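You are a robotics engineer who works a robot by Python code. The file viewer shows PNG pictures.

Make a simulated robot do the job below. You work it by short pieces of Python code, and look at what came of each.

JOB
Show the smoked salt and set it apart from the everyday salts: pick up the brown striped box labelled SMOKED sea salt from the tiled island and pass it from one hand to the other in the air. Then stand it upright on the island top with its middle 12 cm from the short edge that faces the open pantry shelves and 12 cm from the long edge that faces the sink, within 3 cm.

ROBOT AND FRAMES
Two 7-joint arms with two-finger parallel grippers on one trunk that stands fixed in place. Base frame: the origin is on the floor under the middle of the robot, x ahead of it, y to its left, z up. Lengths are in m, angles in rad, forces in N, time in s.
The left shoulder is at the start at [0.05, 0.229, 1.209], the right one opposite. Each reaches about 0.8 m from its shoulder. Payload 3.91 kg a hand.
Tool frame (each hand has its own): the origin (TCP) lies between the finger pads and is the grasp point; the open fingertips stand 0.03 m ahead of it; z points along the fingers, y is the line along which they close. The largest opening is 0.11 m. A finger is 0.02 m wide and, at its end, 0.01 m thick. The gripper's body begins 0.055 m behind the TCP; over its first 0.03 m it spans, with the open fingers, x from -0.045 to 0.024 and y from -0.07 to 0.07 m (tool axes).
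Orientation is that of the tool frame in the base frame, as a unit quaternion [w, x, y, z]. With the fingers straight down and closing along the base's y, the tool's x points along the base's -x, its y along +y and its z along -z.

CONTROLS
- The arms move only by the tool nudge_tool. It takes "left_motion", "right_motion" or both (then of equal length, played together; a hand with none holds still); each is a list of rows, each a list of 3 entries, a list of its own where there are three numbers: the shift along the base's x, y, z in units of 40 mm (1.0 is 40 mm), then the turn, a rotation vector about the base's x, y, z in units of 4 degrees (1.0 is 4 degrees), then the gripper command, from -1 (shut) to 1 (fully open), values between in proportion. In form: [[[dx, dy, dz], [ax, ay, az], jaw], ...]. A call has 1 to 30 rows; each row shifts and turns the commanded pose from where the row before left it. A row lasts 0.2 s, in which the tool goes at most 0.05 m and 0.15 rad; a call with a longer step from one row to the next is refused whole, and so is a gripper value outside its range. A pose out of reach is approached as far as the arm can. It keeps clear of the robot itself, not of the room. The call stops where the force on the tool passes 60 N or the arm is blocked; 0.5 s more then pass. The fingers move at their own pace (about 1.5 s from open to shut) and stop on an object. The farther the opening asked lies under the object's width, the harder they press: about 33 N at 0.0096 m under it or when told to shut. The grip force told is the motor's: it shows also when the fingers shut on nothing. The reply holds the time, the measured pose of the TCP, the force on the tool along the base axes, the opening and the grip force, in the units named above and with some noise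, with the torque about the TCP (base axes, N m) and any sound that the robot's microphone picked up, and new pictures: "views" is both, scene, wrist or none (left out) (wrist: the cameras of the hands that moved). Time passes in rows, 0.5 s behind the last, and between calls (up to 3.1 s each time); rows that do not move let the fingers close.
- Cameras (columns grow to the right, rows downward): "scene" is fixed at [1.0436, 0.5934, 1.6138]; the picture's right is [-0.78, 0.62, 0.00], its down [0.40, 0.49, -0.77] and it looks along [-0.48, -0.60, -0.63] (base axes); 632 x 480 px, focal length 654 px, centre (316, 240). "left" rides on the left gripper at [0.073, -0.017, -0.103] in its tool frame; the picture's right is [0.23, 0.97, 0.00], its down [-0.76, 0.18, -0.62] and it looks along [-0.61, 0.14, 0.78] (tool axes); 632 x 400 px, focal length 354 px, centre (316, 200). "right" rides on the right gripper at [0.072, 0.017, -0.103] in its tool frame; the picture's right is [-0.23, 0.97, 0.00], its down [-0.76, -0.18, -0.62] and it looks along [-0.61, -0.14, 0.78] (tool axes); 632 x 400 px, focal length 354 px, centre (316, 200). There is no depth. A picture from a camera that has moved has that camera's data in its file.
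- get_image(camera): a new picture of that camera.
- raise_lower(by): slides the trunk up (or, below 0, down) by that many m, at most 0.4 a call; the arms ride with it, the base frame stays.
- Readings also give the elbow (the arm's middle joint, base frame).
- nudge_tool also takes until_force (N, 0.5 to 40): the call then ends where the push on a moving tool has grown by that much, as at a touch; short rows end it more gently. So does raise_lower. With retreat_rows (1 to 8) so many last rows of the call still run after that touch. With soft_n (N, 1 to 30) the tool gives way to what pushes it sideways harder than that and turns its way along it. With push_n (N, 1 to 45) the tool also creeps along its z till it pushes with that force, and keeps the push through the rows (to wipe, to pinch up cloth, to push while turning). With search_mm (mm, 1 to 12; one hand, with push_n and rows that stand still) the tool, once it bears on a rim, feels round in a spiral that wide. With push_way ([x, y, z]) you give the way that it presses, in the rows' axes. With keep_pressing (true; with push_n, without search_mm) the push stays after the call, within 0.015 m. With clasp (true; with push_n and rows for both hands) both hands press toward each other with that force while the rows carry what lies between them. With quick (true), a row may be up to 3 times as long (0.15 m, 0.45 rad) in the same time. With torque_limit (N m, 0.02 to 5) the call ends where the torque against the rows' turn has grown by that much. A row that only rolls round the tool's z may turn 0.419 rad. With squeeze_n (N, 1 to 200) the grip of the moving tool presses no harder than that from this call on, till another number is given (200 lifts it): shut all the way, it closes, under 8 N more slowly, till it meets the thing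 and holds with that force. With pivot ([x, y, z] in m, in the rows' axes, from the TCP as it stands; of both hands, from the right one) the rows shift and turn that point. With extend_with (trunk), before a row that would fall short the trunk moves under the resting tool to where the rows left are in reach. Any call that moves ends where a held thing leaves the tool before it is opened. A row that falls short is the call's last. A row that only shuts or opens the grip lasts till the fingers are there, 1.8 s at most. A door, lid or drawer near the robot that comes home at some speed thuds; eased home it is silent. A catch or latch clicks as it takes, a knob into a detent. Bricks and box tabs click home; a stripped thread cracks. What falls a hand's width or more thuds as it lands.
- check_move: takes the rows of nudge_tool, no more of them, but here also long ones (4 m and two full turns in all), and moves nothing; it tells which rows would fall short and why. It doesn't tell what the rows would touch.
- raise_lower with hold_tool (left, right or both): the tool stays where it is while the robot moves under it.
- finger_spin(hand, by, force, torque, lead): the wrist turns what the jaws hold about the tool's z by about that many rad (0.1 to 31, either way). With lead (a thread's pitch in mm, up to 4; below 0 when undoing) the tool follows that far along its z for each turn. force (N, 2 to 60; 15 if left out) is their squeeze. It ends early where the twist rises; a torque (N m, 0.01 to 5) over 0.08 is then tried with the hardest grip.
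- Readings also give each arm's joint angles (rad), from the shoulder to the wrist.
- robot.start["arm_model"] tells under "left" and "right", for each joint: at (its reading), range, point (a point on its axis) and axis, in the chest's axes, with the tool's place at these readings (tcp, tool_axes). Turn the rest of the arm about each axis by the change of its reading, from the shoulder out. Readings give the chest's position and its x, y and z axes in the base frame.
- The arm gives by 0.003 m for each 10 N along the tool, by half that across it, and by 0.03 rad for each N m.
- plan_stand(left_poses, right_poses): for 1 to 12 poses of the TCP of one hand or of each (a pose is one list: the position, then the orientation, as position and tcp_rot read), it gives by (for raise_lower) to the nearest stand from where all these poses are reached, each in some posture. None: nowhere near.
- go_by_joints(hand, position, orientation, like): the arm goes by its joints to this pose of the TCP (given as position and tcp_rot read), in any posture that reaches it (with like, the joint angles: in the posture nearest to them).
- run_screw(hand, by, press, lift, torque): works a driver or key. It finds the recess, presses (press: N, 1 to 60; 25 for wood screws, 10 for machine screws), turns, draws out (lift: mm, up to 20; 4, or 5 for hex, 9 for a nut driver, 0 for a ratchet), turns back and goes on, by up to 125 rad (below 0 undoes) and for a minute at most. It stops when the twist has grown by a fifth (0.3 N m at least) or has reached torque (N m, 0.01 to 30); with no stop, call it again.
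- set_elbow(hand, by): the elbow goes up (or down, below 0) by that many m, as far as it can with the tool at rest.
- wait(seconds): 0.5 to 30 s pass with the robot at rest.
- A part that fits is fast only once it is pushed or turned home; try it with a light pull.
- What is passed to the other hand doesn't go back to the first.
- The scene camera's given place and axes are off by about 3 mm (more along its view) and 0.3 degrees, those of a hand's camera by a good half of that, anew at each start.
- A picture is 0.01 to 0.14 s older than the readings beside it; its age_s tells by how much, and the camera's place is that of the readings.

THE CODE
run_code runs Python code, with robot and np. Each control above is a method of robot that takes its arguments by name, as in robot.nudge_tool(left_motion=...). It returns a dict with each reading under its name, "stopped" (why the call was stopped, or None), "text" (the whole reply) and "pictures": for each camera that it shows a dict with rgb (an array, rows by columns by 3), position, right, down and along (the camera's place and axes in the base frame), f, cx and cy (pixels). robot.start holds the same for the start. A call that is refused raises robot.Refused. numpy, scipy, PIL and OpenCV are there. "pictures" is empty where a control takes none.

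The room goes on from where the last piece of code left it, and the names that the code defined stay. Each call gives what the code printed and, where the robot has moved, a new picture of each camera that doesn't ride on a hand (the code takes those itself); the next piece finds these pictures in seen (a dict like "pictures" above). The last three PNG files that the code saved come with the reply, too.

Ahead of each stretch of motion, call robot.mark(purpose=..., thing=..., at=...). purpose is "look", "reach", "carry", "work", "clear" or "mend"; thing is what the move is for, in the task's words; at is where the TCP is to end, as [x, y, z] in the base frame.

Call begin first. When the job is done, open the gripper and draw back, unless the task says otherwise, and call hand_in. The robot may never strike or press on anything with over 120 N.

Request:
begin()

```text
The code runs in /workdir/runs/start0.
time: 0.0
left_position: [0.3532, 0.2218, 1.2408]
left_tcp_rot: [0.001, 0.0, 1.0, -0.001]
left_ft_force: [0.0, -0.1, 0.2]
left_torque: [-0.01, 0.01, -0.04]
left_gripper_width: 0.11
left_finger_force: 0.0
left_joint angles: [-0.452, 2.309, 0.958, 1.951, 2.307, -1.616, 0.908]
left_elbow: [0.1562, 0.4492, 1.4033]
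right_position: [0.4701, -0.0988, 1.2316]
right_tcp_rot: [0.0, 0.0, 1.0, 0.0]
right_ft_force: [-0.6, 0.2, -0.7]
right_torque: [0.04, 0.0, -0.02]
right_gripper_width: 0.1101
right_finger_force: 0.1
right_joint angles: [1.943, 0.421, -1.426, 1.421, 1.878, -1.906, 1.077]
right_elbow: [0.3221, -0.3383, 1.3199]
trunk travel left (down, up): [-0.429, 0.074]
chest position: [0.0007, 0.0005, 1.2086]
chest axes: [[1.0, 0.0, 0.0], [0.0, 1.0, 0.0], [0.0, 0.0, 1.0]]
at 0 s; pictures: scene
```

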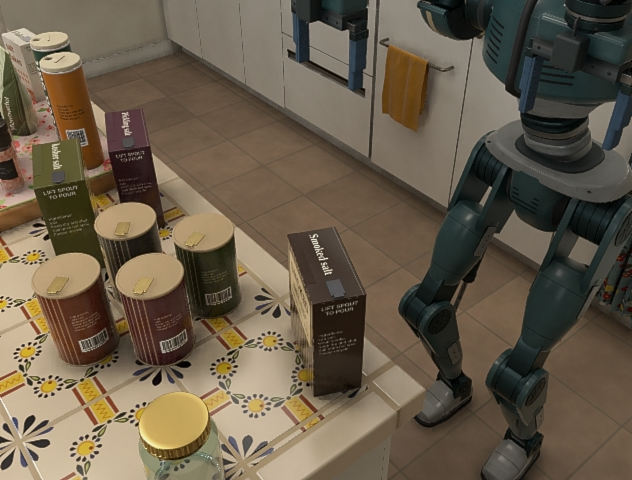

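```python
from PIL import Image
import json
print({k:(v if k not in('pictures',) else list(v)) for k,v in robot.start.items()})
P={}
for c in ['scene','left','right']:
    r=robot.get_image(camera=c)
    p=r['pictures'][c]; P[c]=p
    print(c,{k:v for k,v in p.items() if k!='rgb'})
    im=Image.fromarray(p['rgb']); im.resize((im.width*2,im.height*2),Image.LANCZOS).save(f'{c}0.png')
```

```text
{'stopped': None, 'text': 'time: 0.0\nleft_position: [0.3532, 0.2218, 1.2408]\nleft_tcp_rot: [0.001, 0.0, 1.0, -0.001]\nleft_ft_force: [0.0, -0.1, 0.2]\nleft_torque: [-0.01, 0.01, -0.04]\nleft_gripper_width: 0.11\nleft_finger_force: 0.0\nleft_joint angles: [-0.452, 2.309, 0.958, 1.951, 2.307, -1.616, 0.908]\nleft_elbow: [0.1562, 0.4492, 1.4033]\nright_position: [0.4701, -0.0988, 1.2316]\nright_tcp_rot: [0.0, 0.0, 1.0, 0.0]\nright_ft_force: [-0.6, 0.2, -0.7]\nright_torque: [0.04, 0.0, -0.02]\nright_gripper_width: 0.1101\nright_finger_force: 0.1\nright_joint angles: [1.943, 0.421, -1.426, 1.421, 1.878, -1.906, 1.077]\nright_elbow: [0.3221, -0.3383, 1.3199]\ntrunk travel left (down, up): [-0.429, 0.074]\nchest position: [0.0007, 0.0005, 1.2086]\nchest axes: [[1.0, 0.0, 0.0], [0.0, 1.0, 0.0], [0.0, 0.0, 1.0]]', 'time': 0.0, 'left_position': [0.3532, 0.2218, 1.2408], 'left_tcp_rot': [0.001, 0.0, 1.0, -0.001], 'left_ft_force': [0.0, -0.1, 0.2], 'left_torque': [-0.01, 0.01, -0.04], 'left_gripper_width': 0.11, 'left_finger_force': 0.0, 'left_joint angles': [-0.452, 2.309, 0.958, 1.951, 2.307, -1.616, 0.908], 'left_elbow': [0.1562, 0.4492, 1.4033], 'right_position': [0.4701, -0.0988, 1.2316], 'right_tcp_rot': [0.0, 0.0, 1.0, 0.0], 'right_ft_force': [-0.6, 0.2, -0.7], 'right_torque': [0.04, 0.0, -0.02], 'right_gripper_width': 0.1101, 'right_finger_force': 0.1, 'right_joint angles': [1.943,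 0.421, -1.426, 1.421, 1.878, -1.906, 1.077], 'right_elbow': [0.3221, -0.3383, 1.3199], 'trunk travel left (down, up)': [-0.429, 0.074], 'chest position': [0.0007, 0.0005, 1.2086], 'chest axes': [[1.0, 0.0, 0.0], [0.0, 1.0, 0.0], [0.0, 0.0, 1.0]], 'pictures': ['scene', 'right', 'left'], 'arm_model': {'left': {'at': [-0.45274, 2.30925, 0.95801, 1.9511, 2.30663, -1.61687, 0.90687], 'range': [[-1.15192, 2.96706], [-0.40143, 2.56563], [-2.56563, 2.56563], [0.03491, 2.51327], [-2.86234, 2.86234], [-2.00713, 2.00713], [-3.00197, 3.00197]], 'point': [[0.05, 0.1646, 0.0], [0.05, 0.229, 0.0], [0.0774, 0.2978, 0.0563], [0.1569, 0.4472, 0.1935], [0.2274, 0.3814, 0.2114], [0.3532, 0.2211, 0.221], [0.3532, 0.2211, 0.166]], 'axis': [[0.0, -1.0, 0.0], [0.8993, 0.0, -0.4374], [-0.2944, -0.7395, -0.6054], [0.5496, 0.3871, -0.7403], [-0.6167, 0.7858, -0.0469], [-0.7867, -0.6174, -0.0003], [-0.0007, 0.0004, 1.0]], 'slides': [False, False, False, False, False, False, False], 'tcp': [0.3533, 0.2211, 0.031], 'tool_axes': [[-1.0, -0.0014, -0.0007], [-0.0014, 1.0, -0.0004], [0.0007, -0.0004, -1.0]]}, 'right': {'at': [1.94273, 0.42097, -1.42558, 1.42017, 1.87797, -1.90538, 1.07669], 'range': [[-1.15192, 2.96706], [-0.40143, 2.56563], [-2.56563, 2.56563], [0.03491, 2.51327], [-2.86234, 2.86234], [-2.00713, 2.00713], [-3.00197, 3.00197]], 'point': [[0.05, -0.1646, 0.0], [0.05, -0.229, 0.0], [0.1291, -0.267, 0.0308], [0.3201, -0.3376, 0.1085], [0.3789, -0.2686, 0.1457], [0.4703, -0.099, 0.2127], [0.4703, -0.099, 0.1577]], 'axis': [[0.0, -1.0, 0.0], [0.3634, 0.0, -0.9316], [0.8503, -0.4087, 0.3317], [-0.4147, -0.1321, 0.9003], [0.448, 0.8315, 0.3284], [0.8803, -0.4743, 0.0], [0.0, 0.0001, -1.0]], 'slides': [False, False, False, False, False, False, False], 'tcp': [0.4703, -0.099, 0.0227], 'tool_axes':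 [[-1.0, 0.0001, 0.0], [0.0001, 1.0, 0.0001], [0.0, 0.0001, -1.0]]}}}
scene {'position': array([1.0436, 0.5934, 1.6138]), 'right': array([-0.7811,  0.6245,  0.    ]), 'down': array([ 0.3955,  0.4947, -0.7738]), 'along': array([-0.4832, -0.6044, -0.6334]), 'f': 654.1, 'cx': 316.0, 'cy': 240.0, 'age_s': 0.121}
left {'position': array([0.2824, 0.2038, 1.3437]), 'right': array([-0.2279,  0.9737,  0.0013]), 'down': array([0.7617, 0.1774, 0.6232]), 'along': array([ 0.6066,  0.1429, -0.7821]), 'f': 353.7, 'cx': 316.0, 'cy': 200.0, 'age_s': 0.027}
right {'position': array([ 0.3987, -0.0827,  1.3336]), 'right': array([ 2.265e-01,  9.740e-01, -3.000e-04]), 'down': array([ 0.762 , -0.177 ,  0.6229]), 'along': array([ 0.6067, -0.1414, -0.7823]), 'f': 353.7, 'cx': 316.0, 'cy': 200.0, 'age_s': 0.04}
at 0 s; pictures: scene0.png, left0.png, right0.png
```

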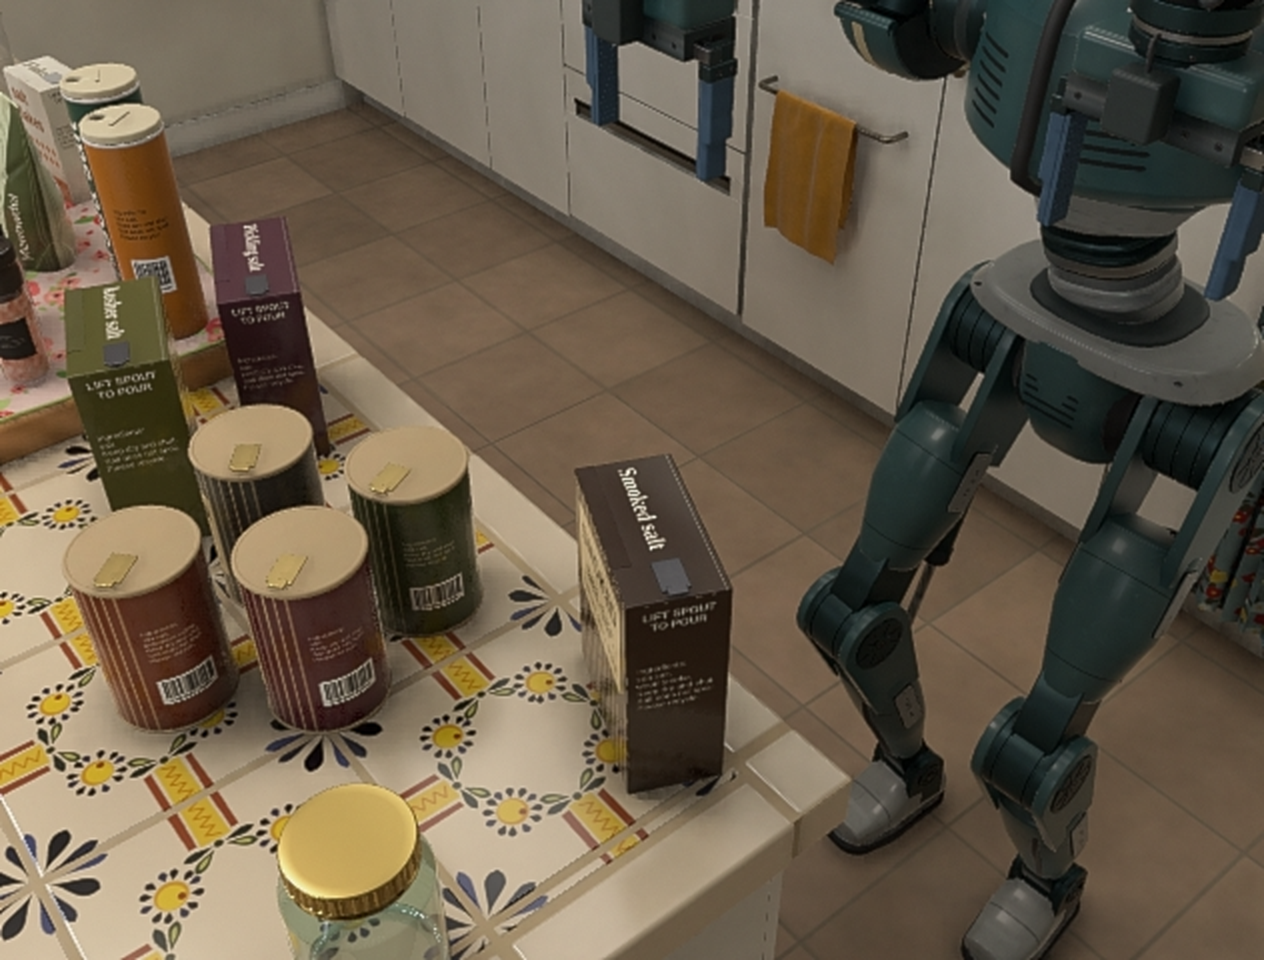

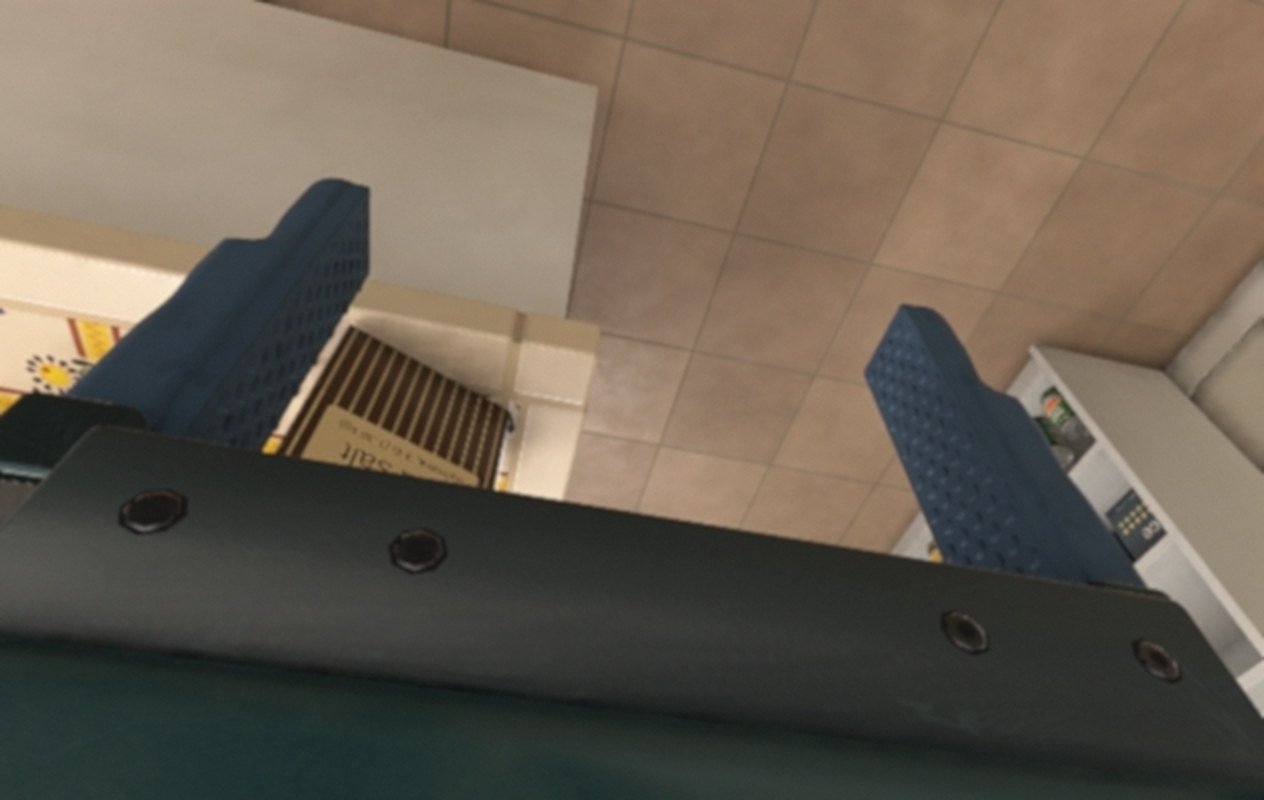

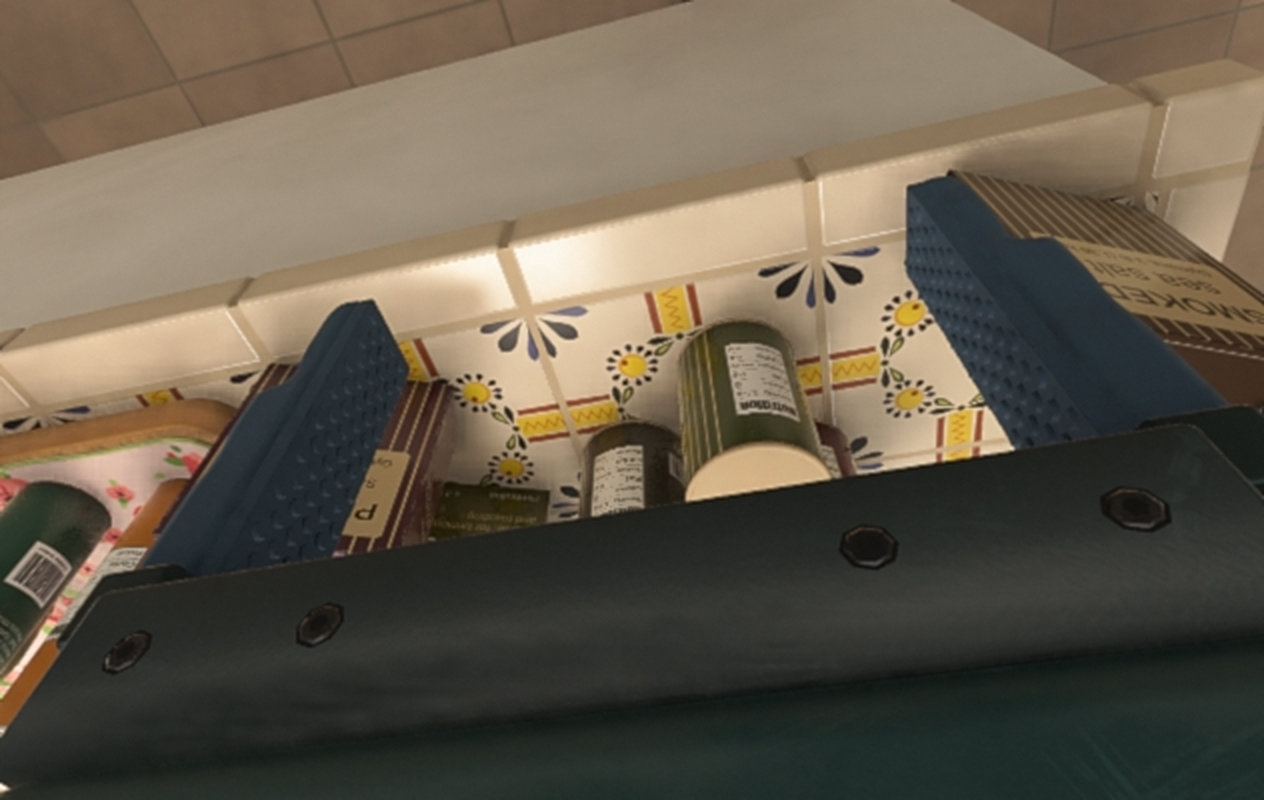

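```python
def ray(p,u,v):
    d=p['along']+p['right']*(u-p['cx'])/p['f']+p['down']*(v-p['cy'])/p['f']
    return np.array(p['position']),d/np.linalg.norm(d)
def onz(p,u,v,z):
    o,d=ray(p,u,v); return o+d*(z-o[2])/d[2]
def tri(*obs):
    A=np.zeros((3,3));b=np.zeros(3);R=[]
    for p,u,v in obs:
        o,d=ray(p,u,v);M=np.eye(3)-np.outer(d,d);A+=M;b+=M@o;R.append((o,M))
    x=np.linalg.solve(A,b)
    return x,[np.linalg.norm(M@(x-o)) for o,M in R]
def proj(p,X):
    d=np.array(X)-p['position'];z=d@p['along']
    return np.array([p['cx']+p['f']*(d@p['right'])/z,p['cy']+p['f']*(d@p['down'])/z])
def crop(p,box,s,name):
    im=Image.fromarray(p['rgb']).crop(box); im=im.resize((im.width*s,im.height*s),Image.BICUBIC); im.save(name)
np.set_printoptions(precision=4,suppress=True)
S,L,Rr=P['scene'],P['left'],P['right']
print('corner',tri((S,850/2,778/2),(L,598/2,345/2),(Rr,1262/2,78/2)))
print('grout x',tri((S,738/2,757/2),(L,512/2,398/2),(Rr,1148/2,188/2)))
crop(S,(260,200,460,440),5,'a.png')
crop(S,(500,150,632,380),5,'b.png')
crop(L,(420,100,632,400),4,'c.png')
```

```text
corner (array([0.5837, 0.2486, 0.8978]), [np.float64(0.0034209055039710365), np.float64(0.001411755265219001), np.float64(0.0039763550111510245)])
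grout x (array([0.6365, 0.1926, 0.9087]), [np.float64(0.0042370040561119345), np.float64(0.002450635017149808), np.float64(0.0023791376307919477)])
at 0 s; pictures: a.png, b.png, c.png
```

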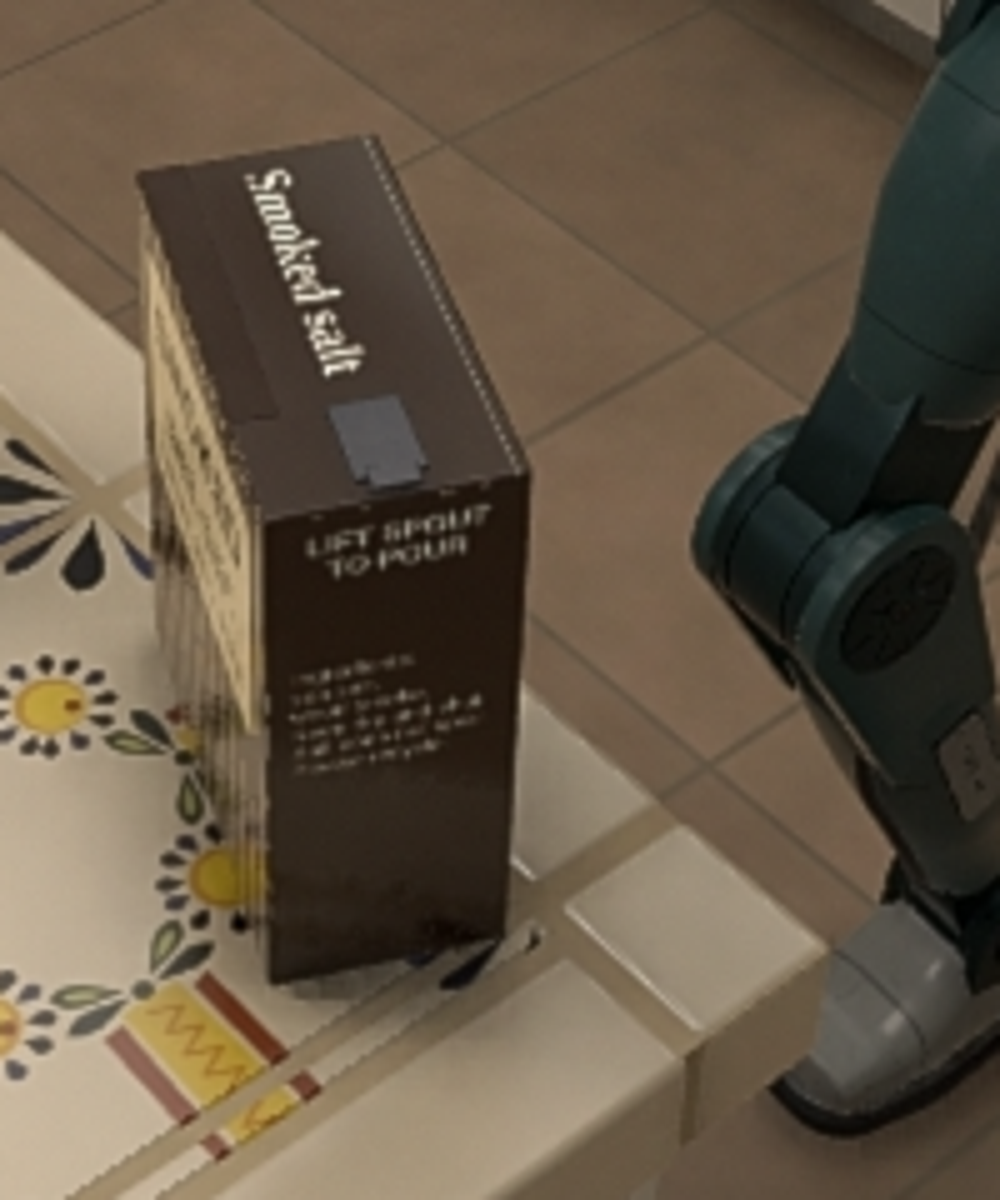

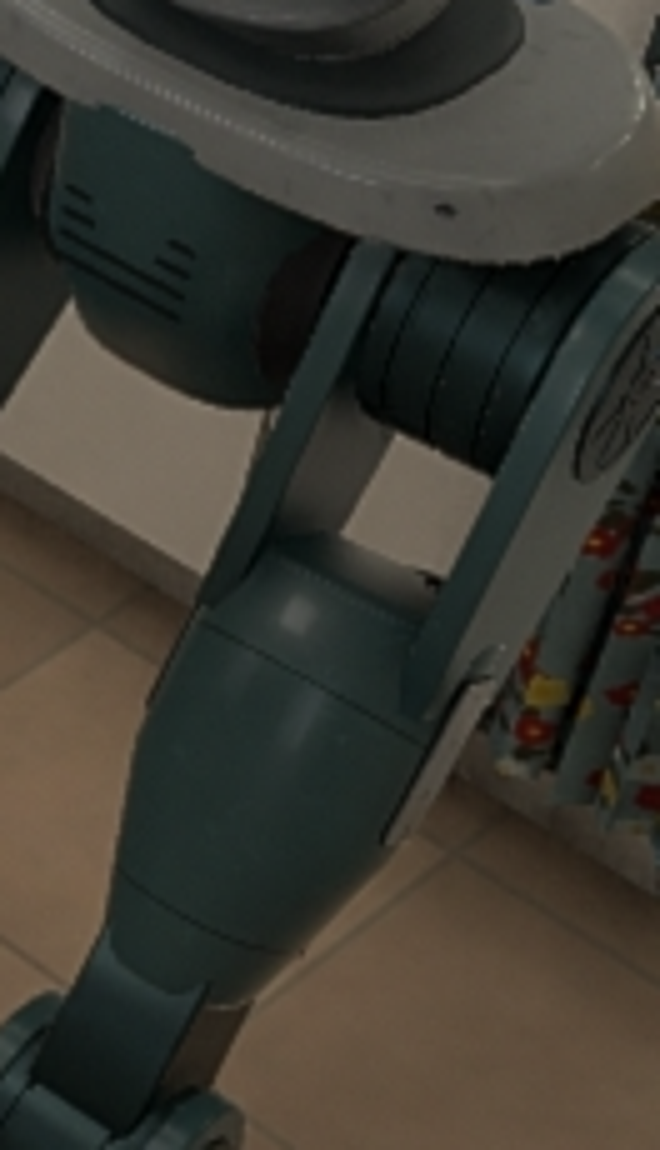

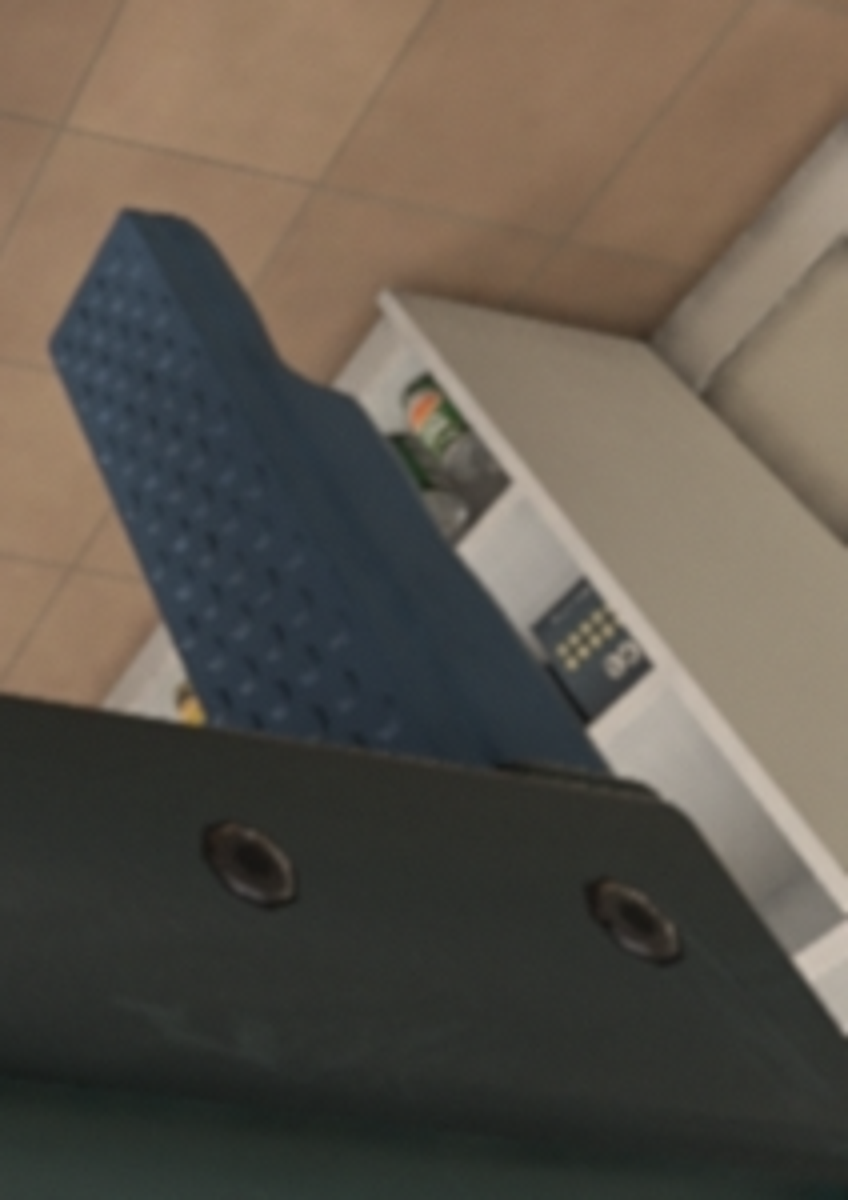

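```python
crop(Rr,(400,0,632,240),5,'a.png')
crop(L,(110,120,320,270),6,'b.png')
crop(Rr,(200,100,440,280),5,'c.png')
```

```text
at 0 s; pictures: a.png, b.png, c.png
```

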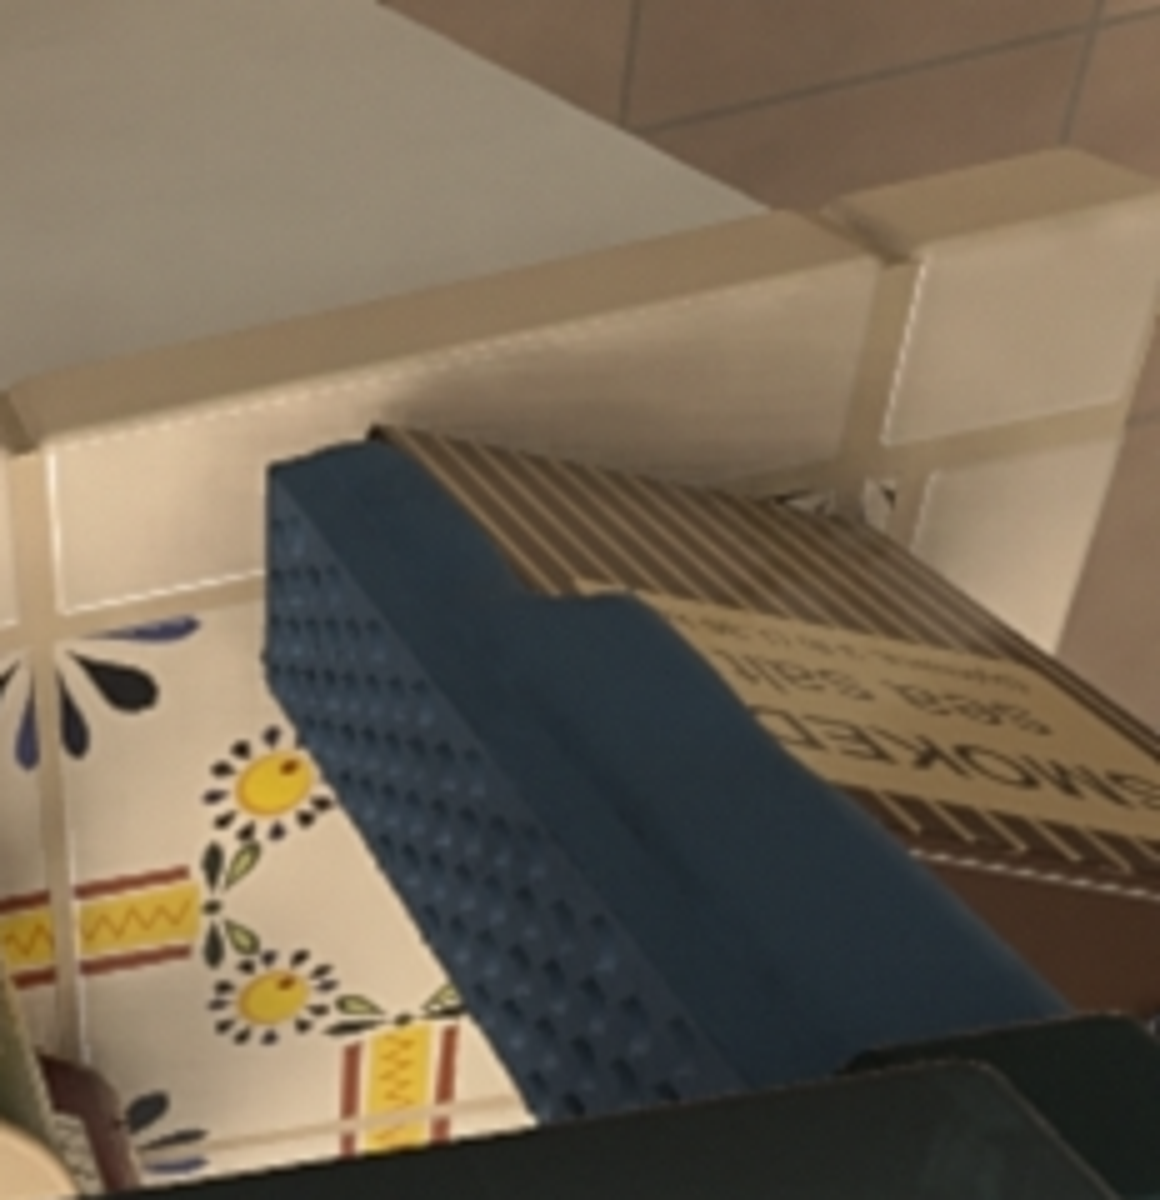

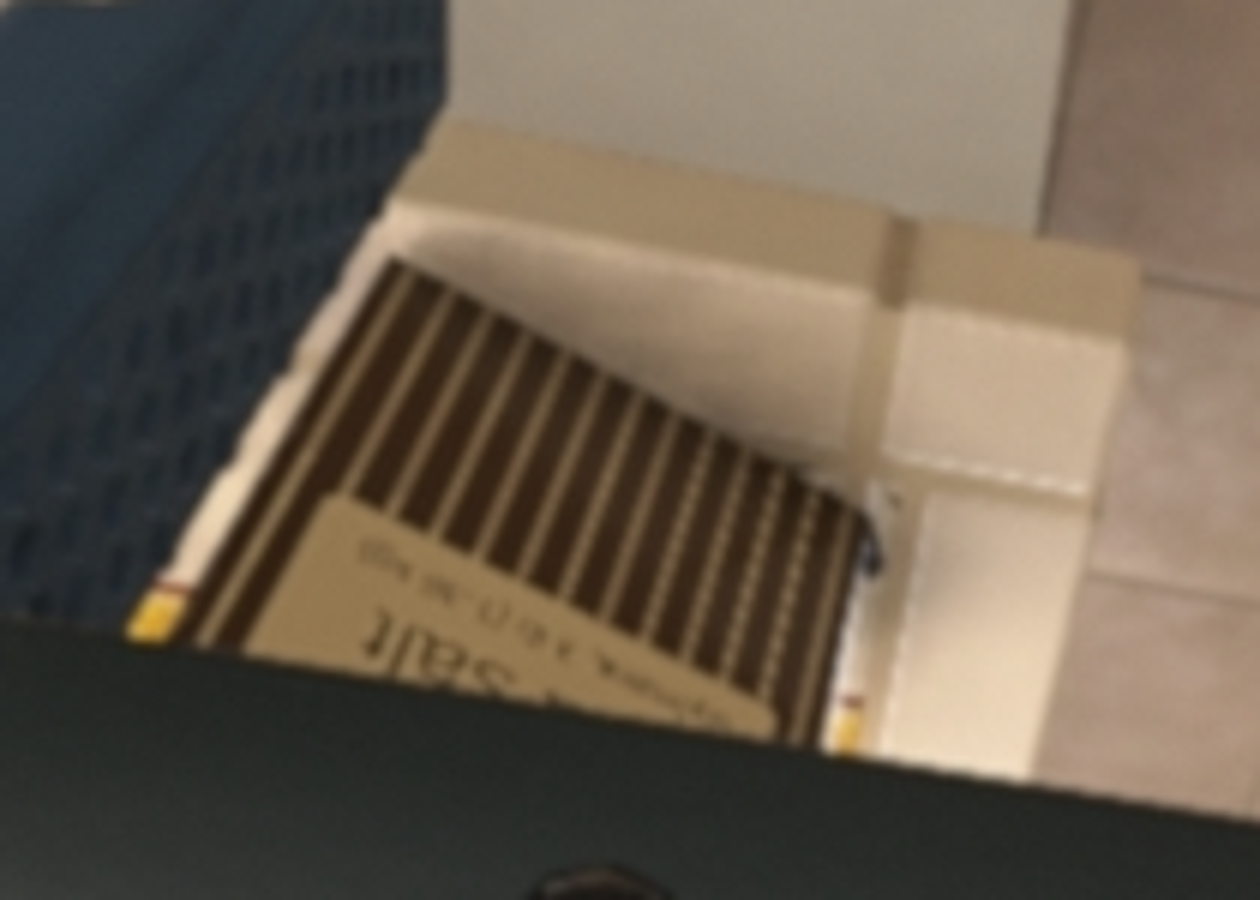

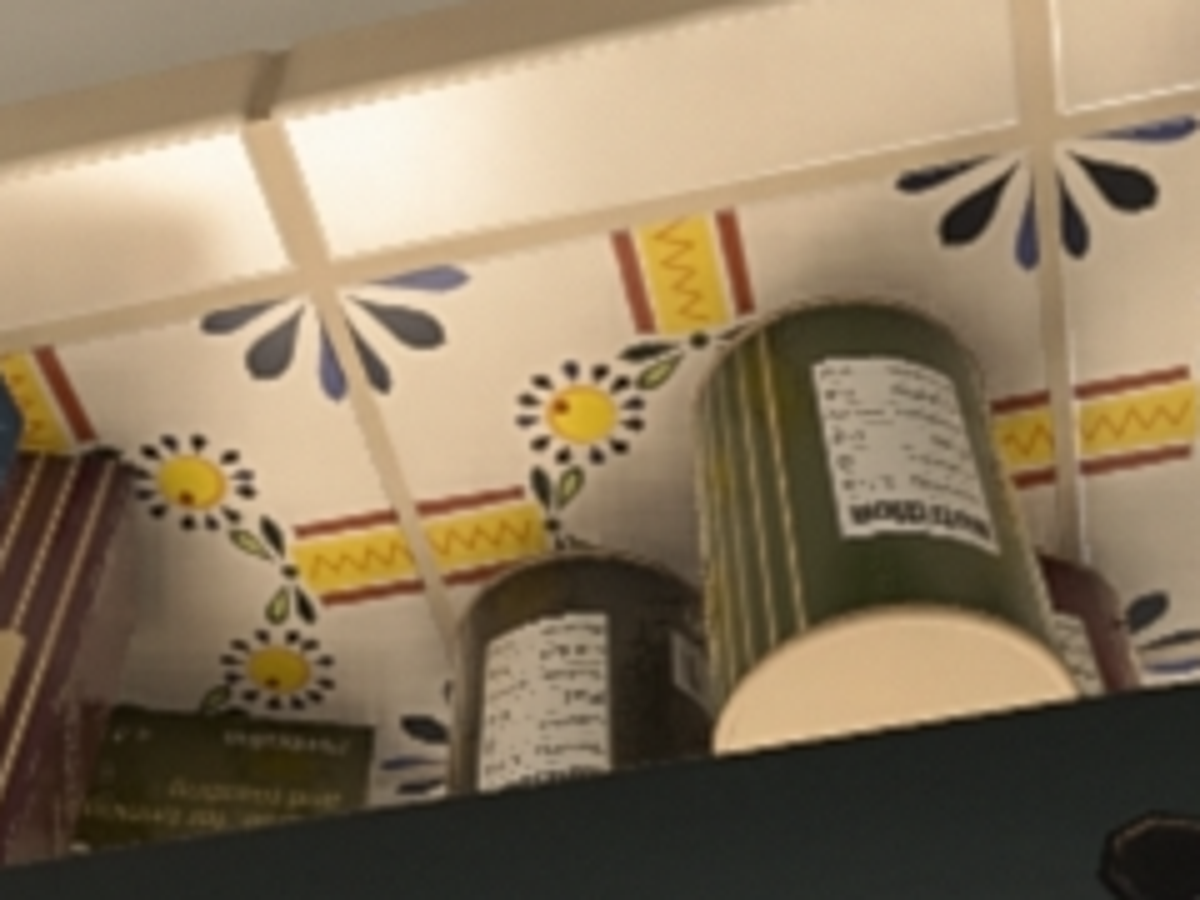

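```python
sa=lambda X,Y:(S,260+X/5,200+Y/5)
ra=lambda X,Y:(Rr,400+X/5,Y/5)
lb=lambda X,Y:(L,110+X/6,120+Y/6)
print('flower1',tri(sa(52,707),ra(275,783)))
print('flower2',tri((S,447/2,737/2),ra(273,996)))
print('fan',tri(sa(92,497),ra(38,632)))
print('tile inner corner',tri(sa(567,909),ra(885,443),lb(886,455)))
print('tile corner2',tri(sa(697,1028),lb(1085,495)))
print('outer corner',tri(sa(826,947),lb(1128,343)))
print('box bottom near-left',tri(sa(503,937),lb(862,512)))
print('box bottom near-right',tri(ra(372,425),lb(392,255)))
for z in (0.895,0.9,0.905):
    print(z)
    for n,o in dict(bA=sa(503,937),bAl=lb(862,512),bB=sa(271,984),bC=sa(157,650),bDr=ra(372,425),bDl=lb(392,255),corner=sa(826,947),cl=lb(1128,343),e1=sa(0,235),e2=(S,95,105),e3=(S,295,480),e4=ra(50,447),e5=lb(400,205),e6=lb(1030,775)).items(): print('  ',n,onz(*o,z))
for z in (1.06,1.07,1.08,1.09,1.1):
    T=[onz(*sa(*q),z) for q in [(528,470),(262,518),(137,172),(375,136)]]
    print(z,np.array(T)[:,:2].ravel(),[round(np.linalg.norm(T[i]-T[i-1]),4) for i in range(4)], onz(*ra(915,852),z), onz(*ra(1160,892),z))
```

```text
flower1 (array([0.6984, 0.0513, 0.9026]), [np.float64(0.0030931667602000054), np.float64(0.0030931667602000436)])
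flower2 (array([0.7778, 0.0514, 0.9025]), [np.float64(0.0027705290902237515), np.float64(0.0027705290902238465)])
fan (array([ 0.6373, -0.0113,  0.9014]), [np.float64(0.002070438454297345), np.float64(0.002070438454297329)])
tile inner corner (array([0.6326, 0.1964, 0.9043]), [np.float64(0.005349351081133258), np.float64(0.0012845752240878193), np.float64(0.004337564949178)])
tile corner2 (array([0.6331, 0.2491, 0.9069]), [np.float64(0.0037171726394658725), np.float64(0.0037171726394658305)])
outer corner (array([0.5855, 0.2506, 0.9032]), [np.float64(0.003277978838609736), np.float64(0.0032779788386097866)])
box bottom near-left (array([0.6523, 0.1935, 0.9059]), [np.float64(0.004916890846843264), np.float64(0.004916890846843244)])
box bottom near-right (array([0.5973, 0.0691, 0.9096]), [np.float64(0.0003775902923649358), np.float64(0.0003775902923649153)])
0.895
   bA [0.6455 0.1927 0.895 ]
   bAl [0.6645 0.1887 0.895 ]
   bB [0.7046 0.1655 0.895 ]
   bC [0.6556 0.0495 0.895 ]
   bDr [0.6037 0.0742 0.895 ]
   bDl [0.6083 0.0647 0.895 ]
   corner [0.5793 0.2499 0.895 ]
   cl [0.5929 0.2485 0.895 ]
   e1 [ 0.582  -0.1376  0.895 ]
   e2 [ 0.587  -0.7988  0.895 ]
   e3 [0.7983 0.2463 0.895 ]
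   e4 [ 0.5911 -0.0051  0.895 ]
   e5 [0.593  0.0668 0.895 ]
   e6 [0.7563 0.2509 0.895 ]
0.9
   bA [0.6483 0.1955 0.9   ]
   bAl [0.6603 0.1889 0.9   ]
   bB [0.7069 0.1684 0.9   ]
   bC [0.6583 0.0533 0.9   ]
   bDr [0.6014 0.0724 0.9   ]
   bDl [0.6047 0.0662 0.9   ]
   corner [0.5826 0.2523 0.9   ]
   cl [0.5894 0.248  0.9   ]
   e1 [ 0.5852 -0.1325  0.9   ]
   e2 [ 0.5902 -0.7892  0.9   ]
   e3 [0.8    0.2487 0.9   ]
   e4 [ 0.5889 -0.006   0.9   ]
   e5 [0.5896 0.0683 0.9   ]
   e6 [0.751  0.2504 0.9   ]
0.905
   bA [0.6511 0.1982 0.905 ]
   bAl [0.656 0.189 0.905]
   bB [0.7093 0.1714 0.905 ]
   bC [0.661  0.0571 0.905 ]
   bDr [0.599  0.0706 0.905 ]
   bDl [0.6011 0.0678 0.905 ]
   corner [0.5858 0.2547 0.905 ]
   cl [0.5859 0.2475 0.905 ]
   e1 [ 0.5884 -0.1274  0.905 ]
   e2 [ 0.5933 -0.7795  0.905 ]
   e3 [0.8017 0.2511 0.905 ]
   e4 [ 0.5867 -0.0069  0.905 ]
   e5 [0.5861 0.0698 0.905 ]
   e6 [0.7457 0.2499 0.905 ]
1.06 [0.6387 0.1834 0.6994 0.156  0.6438 0.0315 0.5835 0.0596] [np.float64(0.1356), np.float64(0.0666), np.float64(0.1363), np.float64(0.0665)] [0.6327 0.1168 1.06  ] [0.6529 0.1639 1.06  ]
1.07 [0.646  0.1908 0.7056 0.1639 0.6511 0.0416 0.5918 0.0692] [np.float64(0.1331), np.float64(0.0654), np.float64(0.1338), np.float64(0.0653)] [0.6242 0.1095 1.07  ] [0.6436 0.1549 1.07  ]
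1.08 [0.6533 0.1982 0.7118 0.1718 0.6583 0.0518 0.6001 0.0789] [np.float64(0.1307), np.float64(0.0642), np.float64(0.1314), np.float64(0.0641)] [0.6156 0.1022 1.08  ] [0.6343 0.1459 1.08  ]
1.09 [0.6607 0.2056 0.718  0.1797 0.6655 0.0619 0.6084 0.0885] [np.float64(0.1282), np.float64(0.063), np.float64(0.1289), np.float64(0.0629)] [0.6071 0.0949 1.09  ] [0.6251 0.1369 1.09  ]
1.1 [0.668  0.213  0.7243 0.1876 0.6727 0.0721 0.6168 0.0981] [np.float64(0.1258), np.float64(0.0618), np.float64(0.1265), np.float64(0.0617)] [0.5985 0.0877 1.1   ] [0.6158 0.1278 1.1   ]
at 0 s; pictures: none, as the robot has not moved
```

```python
from scipy.spatial.transform import Rotation as Rot, Slerp
def q2R(q): return Rot.from_quat([q[1],q[2],q[3],q[0]])
def R2q(R):
    q=R.as_quat(); return [float(q[3]),float(q[0]),float(q[1]),float(q[2])]
def ori(yaw,th):
    y,t=np.radians([yaw,th]); d=np.array([np.cos(y),np.sin(y),0]);U=np.array([0,0,1.])
    z=np.cos(t)*d-np.sin(t)*U; x=-np.sin(t)*d-np.cos(t)*U
    return Rot.from_matrix(np.c_[x,np.cross(z,x),z])
def dirv(yaw): return np.array([np.cos(np.radians(yaw)),np.sin(np.radians(yaw)),0])
UP=np.array([0,0,1.])
def ease(t): return t*t*(3-2*t)
def bez(pts,t):
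    pts=[np.array(p,float) for p in pts]
    while len(pts)>1: pts=[a+(b-a)*t for a,b in zip(pts,pts[1:])]
    return pts[0]
def path(pts,R0,R1,n,r0=0,r1=1):
    sl=Slerp([0,1],Rot.concatenate([R0,R1]))
    return [(bez(pts,ease(i/n)),sl(ease(np.clip((i/n-r0)/(r1-r0),0,1)))) for i in range(n+1)]
def rows(ps,jaw):
    out=[]
    for i,((p0,R0),(p1,R1)) in enumerate(zip(ps,ps[1:])):
        dp=p1-p0; dr=(R1*R0.inv()).as_rotvec()
        assert np.linalg.norm(dp)<0.05 and np.linalg.norm(dr)<0.15,(i,dp,dr)
        out.append([(dp/0.04).tolist(),(np.degrees(dr)/4).tolist(),float(jaw[i] if np.ndim(jaw) else jaw)])
    return out
def pose(r,h): return np.array(r[h+'_position']),q2R(r[h+'_tcp_rot'])
last=robot.start
ZT=0.903; BH=0.173
C0=np.array([0.654,0.1195,ZT+BH/2]); yaw0=66
Rg=ori(yaw0,45); Pg=C0-0.025*dirv(yaw0)+UP*0.062
Ppre=Pg-0.10*Rg.apply([0,0,1])
p,R=pose(last,'right')
ps=path([p,Ppre-0.05*Rg.apply([0,0,1]),Ppre],R,Rg,16)
rw=rows(ps,1)+rows(path([Ppre,Pg],Rg,Rg,6),1)
print(Pg,Ppre); print(robot.check_move(right_motion=rw)['text'])
CT=np.array([0.706,0.131,ZT+BH/2])
for yw in (-45,-55,-60):
    Rp=ori(yw,15); Pp=CT-0.032*dirv(yw)+UP*0.018
    print(yw,robot.plan_stand(left_poses=[list(Pp)+R2q(Rp),list(Pp+UP*0.06)+R2q(Rp),list(Pp-0.11*Rp.apply([0,0,1]))+R2q(Rp)])['text'])
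for CH,yw in (([0.45,0.03,1.09],90),([0.5,0.05,1.09],90),([0.48,0.05,1.09],100),([0.52,0.06,1.09],95)):
    CH=np.array(CH)
    Rl=ori(yw-180,15); Pl=CH+0.032*dirv(yw)+UP*0.018
    print(CH,yw,robot.plan_stand(left_poses=[list(Pl)+R2q(Rl),list(Pl-0.1*Rl.apply([0,0,1]))+R2q(Rl)],right_poses=[list(CH-0.025*dirv(yw)+UP*0.062)+R2q(ori(yw,45))])['text'])
for n,(u,v) in dict(green=(204,232),maroon=(150,277),red=(66,277),dark=(126,221),jar=(174,420)).items():
    print(n,[onz(S,u,v,z)[:2] for z in (1.02,1.04,1.06)])
print(onz(S,165,366,ZT),onz(S,216,318,ZT))
```

```text
[0.6438 0.0967 1.0515] [0.6151 0.0321 1.1222]
every row is in reach
-45 by: -0.1
-55 by: -0.1
-60 by: -0.1
[0.45 0.03 1.09] 90 by: 0.0
[0.5  0.05 1.09] 90 by: 0.0
[0.48 0.05 1.09] 100 by: 0.0
[0.52 0.06 1.09] 95 by: 0.0
green [array([ 0.7064, -0.0893]), array([ 0.7178, -0.0663]), array([ 0.7291, -0.0433])]
maroon [array([ 0.8133, -0.051 ]), array([ 0.8211, -0.0293]), array([ 0.8288, -0.0076])]
red [array([ 0.9013, -0.1214]), array([ 0.9061, -0.0973]), array([ 0.9109, -0.0732])]
dark [array([ 0.7833, -0.1843]), array([ 0.7921, -0.1581]), array([ 0.8008, -0.132 ])]
jar [array([0.8999, 0.1697]), array([0.9048, 0.184 ]), array([0.9096, 0.1983])]
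[ 0.8377 -0.      0.903 ] [ 0.7335 -0.0343  0.903 ]
at 0 s; pictures: scene
```

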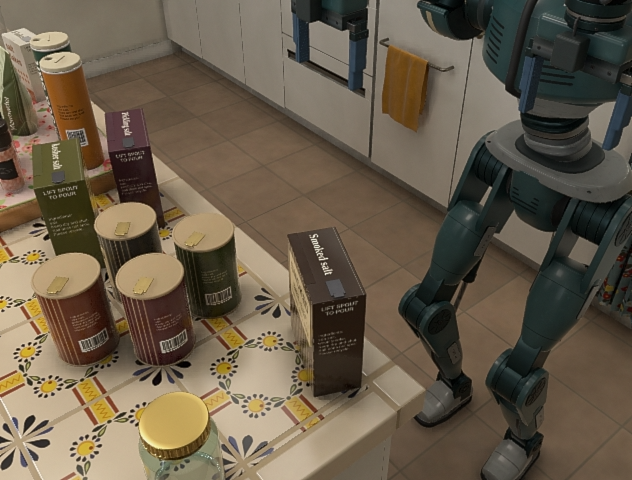

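```python
from scipy.optimize import least_squares
AM=robot.start['arm_model']
def fk(h,q,chest=np.array([0.0007,0.0005,1.2086])):
    m=AM[h];R=np.eye(3);t=np.zeros(3);pts=[]
    for i in range(7):
        p=np.array(m['point'][i]);a=np.array(m['axis'][i]);a/=np.linalg.norm(a)
        pts.append(R@p+t+chest)
        Ri=Rot.from_rotvec(a*(q[i]-m['at'][i])).as_matrix()
        t=t+R@(p-Ri@p);R=R@Ri
    return R@np.array(m['tcp'])+t+chest,Rot.from_matrix(R@np.array(m['tool_axes']).T),pts
def ik(h,P_,R_,q0,dz=0):
    m=AM[h];lo,hi=np.array(m['range']).T;ch=np.array([0.0007,0.0005,1.2086+dz])
    def f(q):
        p,R,_=fk(h,q,ch);return np.r_[(p-P_)*10,(R*R_.inv()).as_rotvec()*2,(q-q0)*0.02]
    s=least_squares(f,np.clip(q0,lo+.051,hi-.051),bounds=(lo+.05,hi-.05));return s.x,np.linalg.norm(s.fun[:6])
def longrows(ps,jaw=1):
    return [[((p1-p0)/0.04).tolist(),(np.degrees((R1*R0.inv()).as_rotvec())/4).tolist(),jaw] for (p0,R0),(p1,R1) in zip(ps,ps[1:])]
CH=np.array([0.48,0.04,1.09]);yH=90
Rl=ori(yH-180,15); Pl=CH+0.032*dirv(yH)+UP*0.018
for yw in (-35,-45,-55):
    Rp=ori(yw,15); Pp=CT-0.032*dirv(yw)+UP*0.018
    W=[pose(last,'left'),(Pl-0.1*Rl.apply([0,0,1]),Rl),(Pl,Rl),(Pp+UP*0.06,Rp),(Pp,Rp),(Pp-0.11*Rp.apply([0,0,1]),Rp)]
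    print(yw,robot.check_move(left_motion=longrows(W))['text'])
    q=np.array(last['left_joint angles'])
    for a,b in zip(W,W[1:]):
        for p_,R_ in path([a[0],b[0]],a[1],b[1],8): q,e=ik('left',p_,R_,q)
        print('  ',q.round(2),round(e,4),fk('left',q)[2][3])
```

```text
-35 left hand would fall short: row 1, 2, 3, 4, 5 (row 1: joint 1, 5 at its end (1 is at the shoulder); short by 0.022 m and 0.262 rad; another posture of the arm reaches the last pose; with extend_with the robot looks for a place from which the rows are in reach)
   [-1.1   2.04  1.05  1.81  2.81 -0.84 -1.37] 0.5064 [0.1929 0.4989 1.2694]
   [-1.1   2.27  1.    1.9   2.81 -0.52 -1.27] 0.6187 [0.2443 0.4566 1.2947]
   [-1.1   2.52  0.63  1.58  2.1   0.3  -0.06] 0.4041 [0.2882 0.4016 1.3108]
   [-1.1   2.52  0.54  1.63  2.12  0.35 -0.08] 0.7446 [0.2879 0.4028 1.3095]
   [-1.06  2.46  0.35  1.76  2.01  0.62 -0.04] 0.0 [0.2744 0.4184 1.3123]
-45 left hand would fall short: row 1, 2, 3, 4, 5 (row 1: joint 1, 5 at its end (1 is at the shoulder); short by 0.022 m and 0.262 rad; another posture of the arm reaches the last pose; with extend_with the robot looks for a place from which the rows are in reach)
   [-1.1   2.04  1.05  1.81  2.81 -0.84 -1.37] 0.5064 [0.1929 0.4989 1.2694]
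   [-1.1   2.27  1.    1.9   2.81 -0.52 -1.27] 0.6187 [0.2443 0.4566 1.2947]
   [-1.1   2.52  0.59  1.5   1.44  0.34  0.54] 0.4552 [0.2881 0.402  1.3103]
   [-1.1   2.52  0.51  1.57  1.61  0.36  0.35] 0.7851 [0.2878 0.4032 1.3092]
   [-1.09  2.5   0.28  1.55  1.52  0.71  0.44] 0.0 [0.2832 0.4099 1.308 ]
-55 left hand would fall short: row 1, 2, 3, 4, 5 (row 1: joint 1, 5 at its end (1 is at the shoulder); short by 0.022 m and 0.262 rad; another posture of the arm reaches the last pose; with extend_with the robot looks for a place from which the rows are in reach)
   [-1.1   2.04  1.05  1.81  2.81 -0.84 -1.37] 0.5064 [0.1929 0.4989 1.2694]
   [-1.1   2.27  1.    1.9   2.81 -0.52 -1.27] 0.6187 [0.2443 0.4566 1.2947]
   [-1.1   2.52  0.77  1.49  2.81 -0.11 -0.92] 0.8539 [0.2886 0.3998 1.313 ]
   [-1.1   2.52  0.68  1.57  2.81 -0.01 -0.93] 1.1085 [0.2884 0.4009 1.3116]
   [-1.1   2.2   0.76  1.63  2.81 -0.24 -1.16] 0.8047 [0.2303 0.4716 1.2834]
at 0 s; pictures: scene
```

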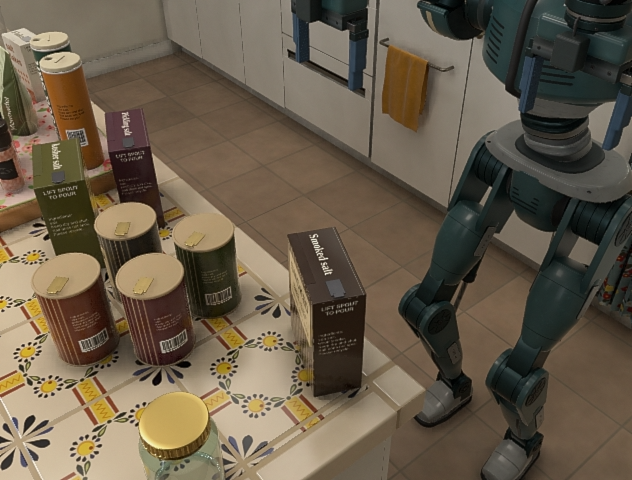

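```python
qL0=np.array(last['left_joint angles']); qR0=np.array(last['right_joint angles'])
Rp=ori(-50,15); Pp=CT-0.032*dirv(-50)+UP*0.018
W=[pose(last,'left'),(Pl-0.1*Rl.apply([0,0,1]),Rl),(Pl,Rl),(Pp+UP*0.06,Rp),(Pp,Rp),(Pp-0.11*Rp.apply([0,0,1]),Rp)]
for dz in (-0.1,-0.15,-0.2,-0.25):
    q=qL0.copy();print('dz',dz)
    for a,b in zip(W,W[1:]):
        for p_,R_ in path([a[0],b[0]],a[1],b[1],8): q,e=ik('left',p_,R_,q,dz)
        print('  ',q.round(2),round(e,4))
rng=np.random.default_rng(0);lo,hi=np.array(AM['left']['range']).T
sols=[]
for k in range(60):
    q,e=ik('left',*W[1],rng.uniform(lo,hi))
    if e<0.01: sols.append(q)
sols.sort(key=lambda q:np.abs(q-qL0).sum())
for q in sols[:14]:
    tr=np.array([fk('left',qL0+(q-qL0)*t)[0] for t in np.linspace(0,1,21)])
    print(q.round(2),'elbow',fk('left',q)[2][3].round(2),'len',np.linalg.norm(np.diff(tr,axis=0),axis=1).sum().round(2),tr.min(0).round(2),tr.max(0).round(2))
```

```text
dz -0.1
   [-1.1   2.06  1.28  1.7   2.81 -1.   -1.18] 0.3372
   [-1.1   2.25  1.23  1.8   2.81 -0.7  -1.13] 0.3806
   [-1.1   2.47  0.94  1.39  2.81 -0.24 -0.92] 0.4056
   [-1.1   2.5   0.82  1.47  2.81 -0.1  -0.89] 0.6033
   [-1.1   2.13  0.95  1.62  2.81 -0.32 -1.12] 0.3266
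dz -0.15
   [-1.1   2.1   1.4   1.61  2.81 -1.08 -1.09] 0.2678
   [-1.1   2.26  1.34  1.73  2.81 -0.79 -1.06] 0.2855
   [-1.1   2.46  1.04  1.31  2.81 -0.35 -0.92] 0.256
   [-1.1   2.47  0.93  1.41  2.81 -0.21 -0.92] 0.4371
   [-1.1   2.12  1.05  1.56  2.81 -0.41 -1.09] 0.1691
dz -0.2
   [-1.1   2.15  1.52  1.5   2.81 -1.17 -1.01] 0.1944
   [-1.1   2.3   1.45  1.63  2.81 -0.88 -0.98] 0.1963
   [-1.1   2.48  1.13  1.21  2.81 -0.47 -0.92] 0.1185
   [-1.1   2.46  1.02  1.33  2.81 -0.33 -0.92] 0.2849
   [-1.1   2.14  1.14  1.48  2.81 -0.51 -1.06] 0.026
dz -0.25
   [-1.1   2.23  1.63  1.37  2.81 -1.26 -0.93] 0.1049
   [-1.1   2.35  1.55  1.52  2.81 -0.98 -0.92] 0.1039
   [-1.1   2.51  1.23  1.08  2.8  -0.61 -0.9 ] 0.0
   [-1.1   2.47  1.11  1.23  2.81 -0.45 -0.92] 0.1452
   [-1.02  2.17  1.15  1.42  2.78 -0.59 -0.96] 0.0
[-0.82  2.52  0.23  1.63  0.73  1.18  0.9 ] elbow [0.25 0.41 1.37] len 0.42 [0.35 0.16 1.13] [0.61 0.22 1.24]
[-1.1   2.17  0.83  1.63  0.16  1.    1.32] elbow [0.22 0.48 1.28] len 0.46 [0.35 0.16 1.13] [0.61 0.22 1.27]
[-1.1   2.17  0.83  1.63  0.16  1.    1.32] elbow [0.22 0.48 1.28] len 0.46 [0.35 0.16 1.13] [0.61 0.22 1.27]
[-1.1   2.17  0.83  1.63  0.16  1.    1.32] elbow [0.22 0.48 1.28] len 0.46 [0.35 0.16 1.13] [0.61 0.22 1.27]
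[ 0.7   0.61 -0.22  1.63  1.97 -1.51 -0.92] elbow [0.23 0.4  1.02] len 0.47 [0.35 0.17 1.12] [0.48 0.39 1.25]
[ 0.67  0.44 -0.04  1.63  1.81 -1.68 -0.87] elbow [0.24 0.36 1.  ] len 0.51 [0.35 0.17 1.12] [0.48 0.4  1.25]
[ 0.67  0.39  0.01  1.63  1.76 -1.74 -0.85] elbow [0.24 0.35 1.  ] len 0.52 [0.35 0.17 1.11] [0.48 0.41 1.26]
[ 0.78  0.79 -0.45  1.63  2.16 -1.34 -1.02] elbow [0.22 0.44 1.06] len 0.44 [0.35 0.17 1.13] [0.48 0.37 1.25]
[ 0.81  0.84 -0.53  1.63  2.22 -1.3  -1.05] elbow [0.22 0.45 1.07] len 0.43 [0.35 0.17 1.13] [0.48 0.37 1.25]
[ 0.7   0.17  0.22  1.63  1.57 -1.96 -0.83] elbow [0.26 0.29 0.99] len 0.57 [0.35 0.17 1.11] [0.48 0.43 1.26]
[ 0.7   0.17  0.22  1.63  1.57 -1.96 -0.83] elbow [0.26 0.29 0.99] len 0.57 [0.35 0.17 1.11] [0.48 0.43 1.26]
[ 0.98  0.97 -0.83  1.63  2.42 -1.17 -1.17] elbow [0.21 0.48 1.12] len 0.41 [0.35 0.17 1.13] [0.48 0.36 1.25]
[ 1.42  1.07 -1.44  1.63  2.76 -1.04 -1.42] elbow [0.21 0.49 1.19] len 0.4 [0.35 0.17 1.13] [0.48 0.36 1.25]
[-0.98  2.25  0.63  1.63 -2.81 -1.03 -1.95] elbow [0.23 0.46 1.31] len 0.85 [0.35 0.15 1.13] [0.58 0.38 1.45]
at 0 s; pictures: none, as the robot has not moved
```

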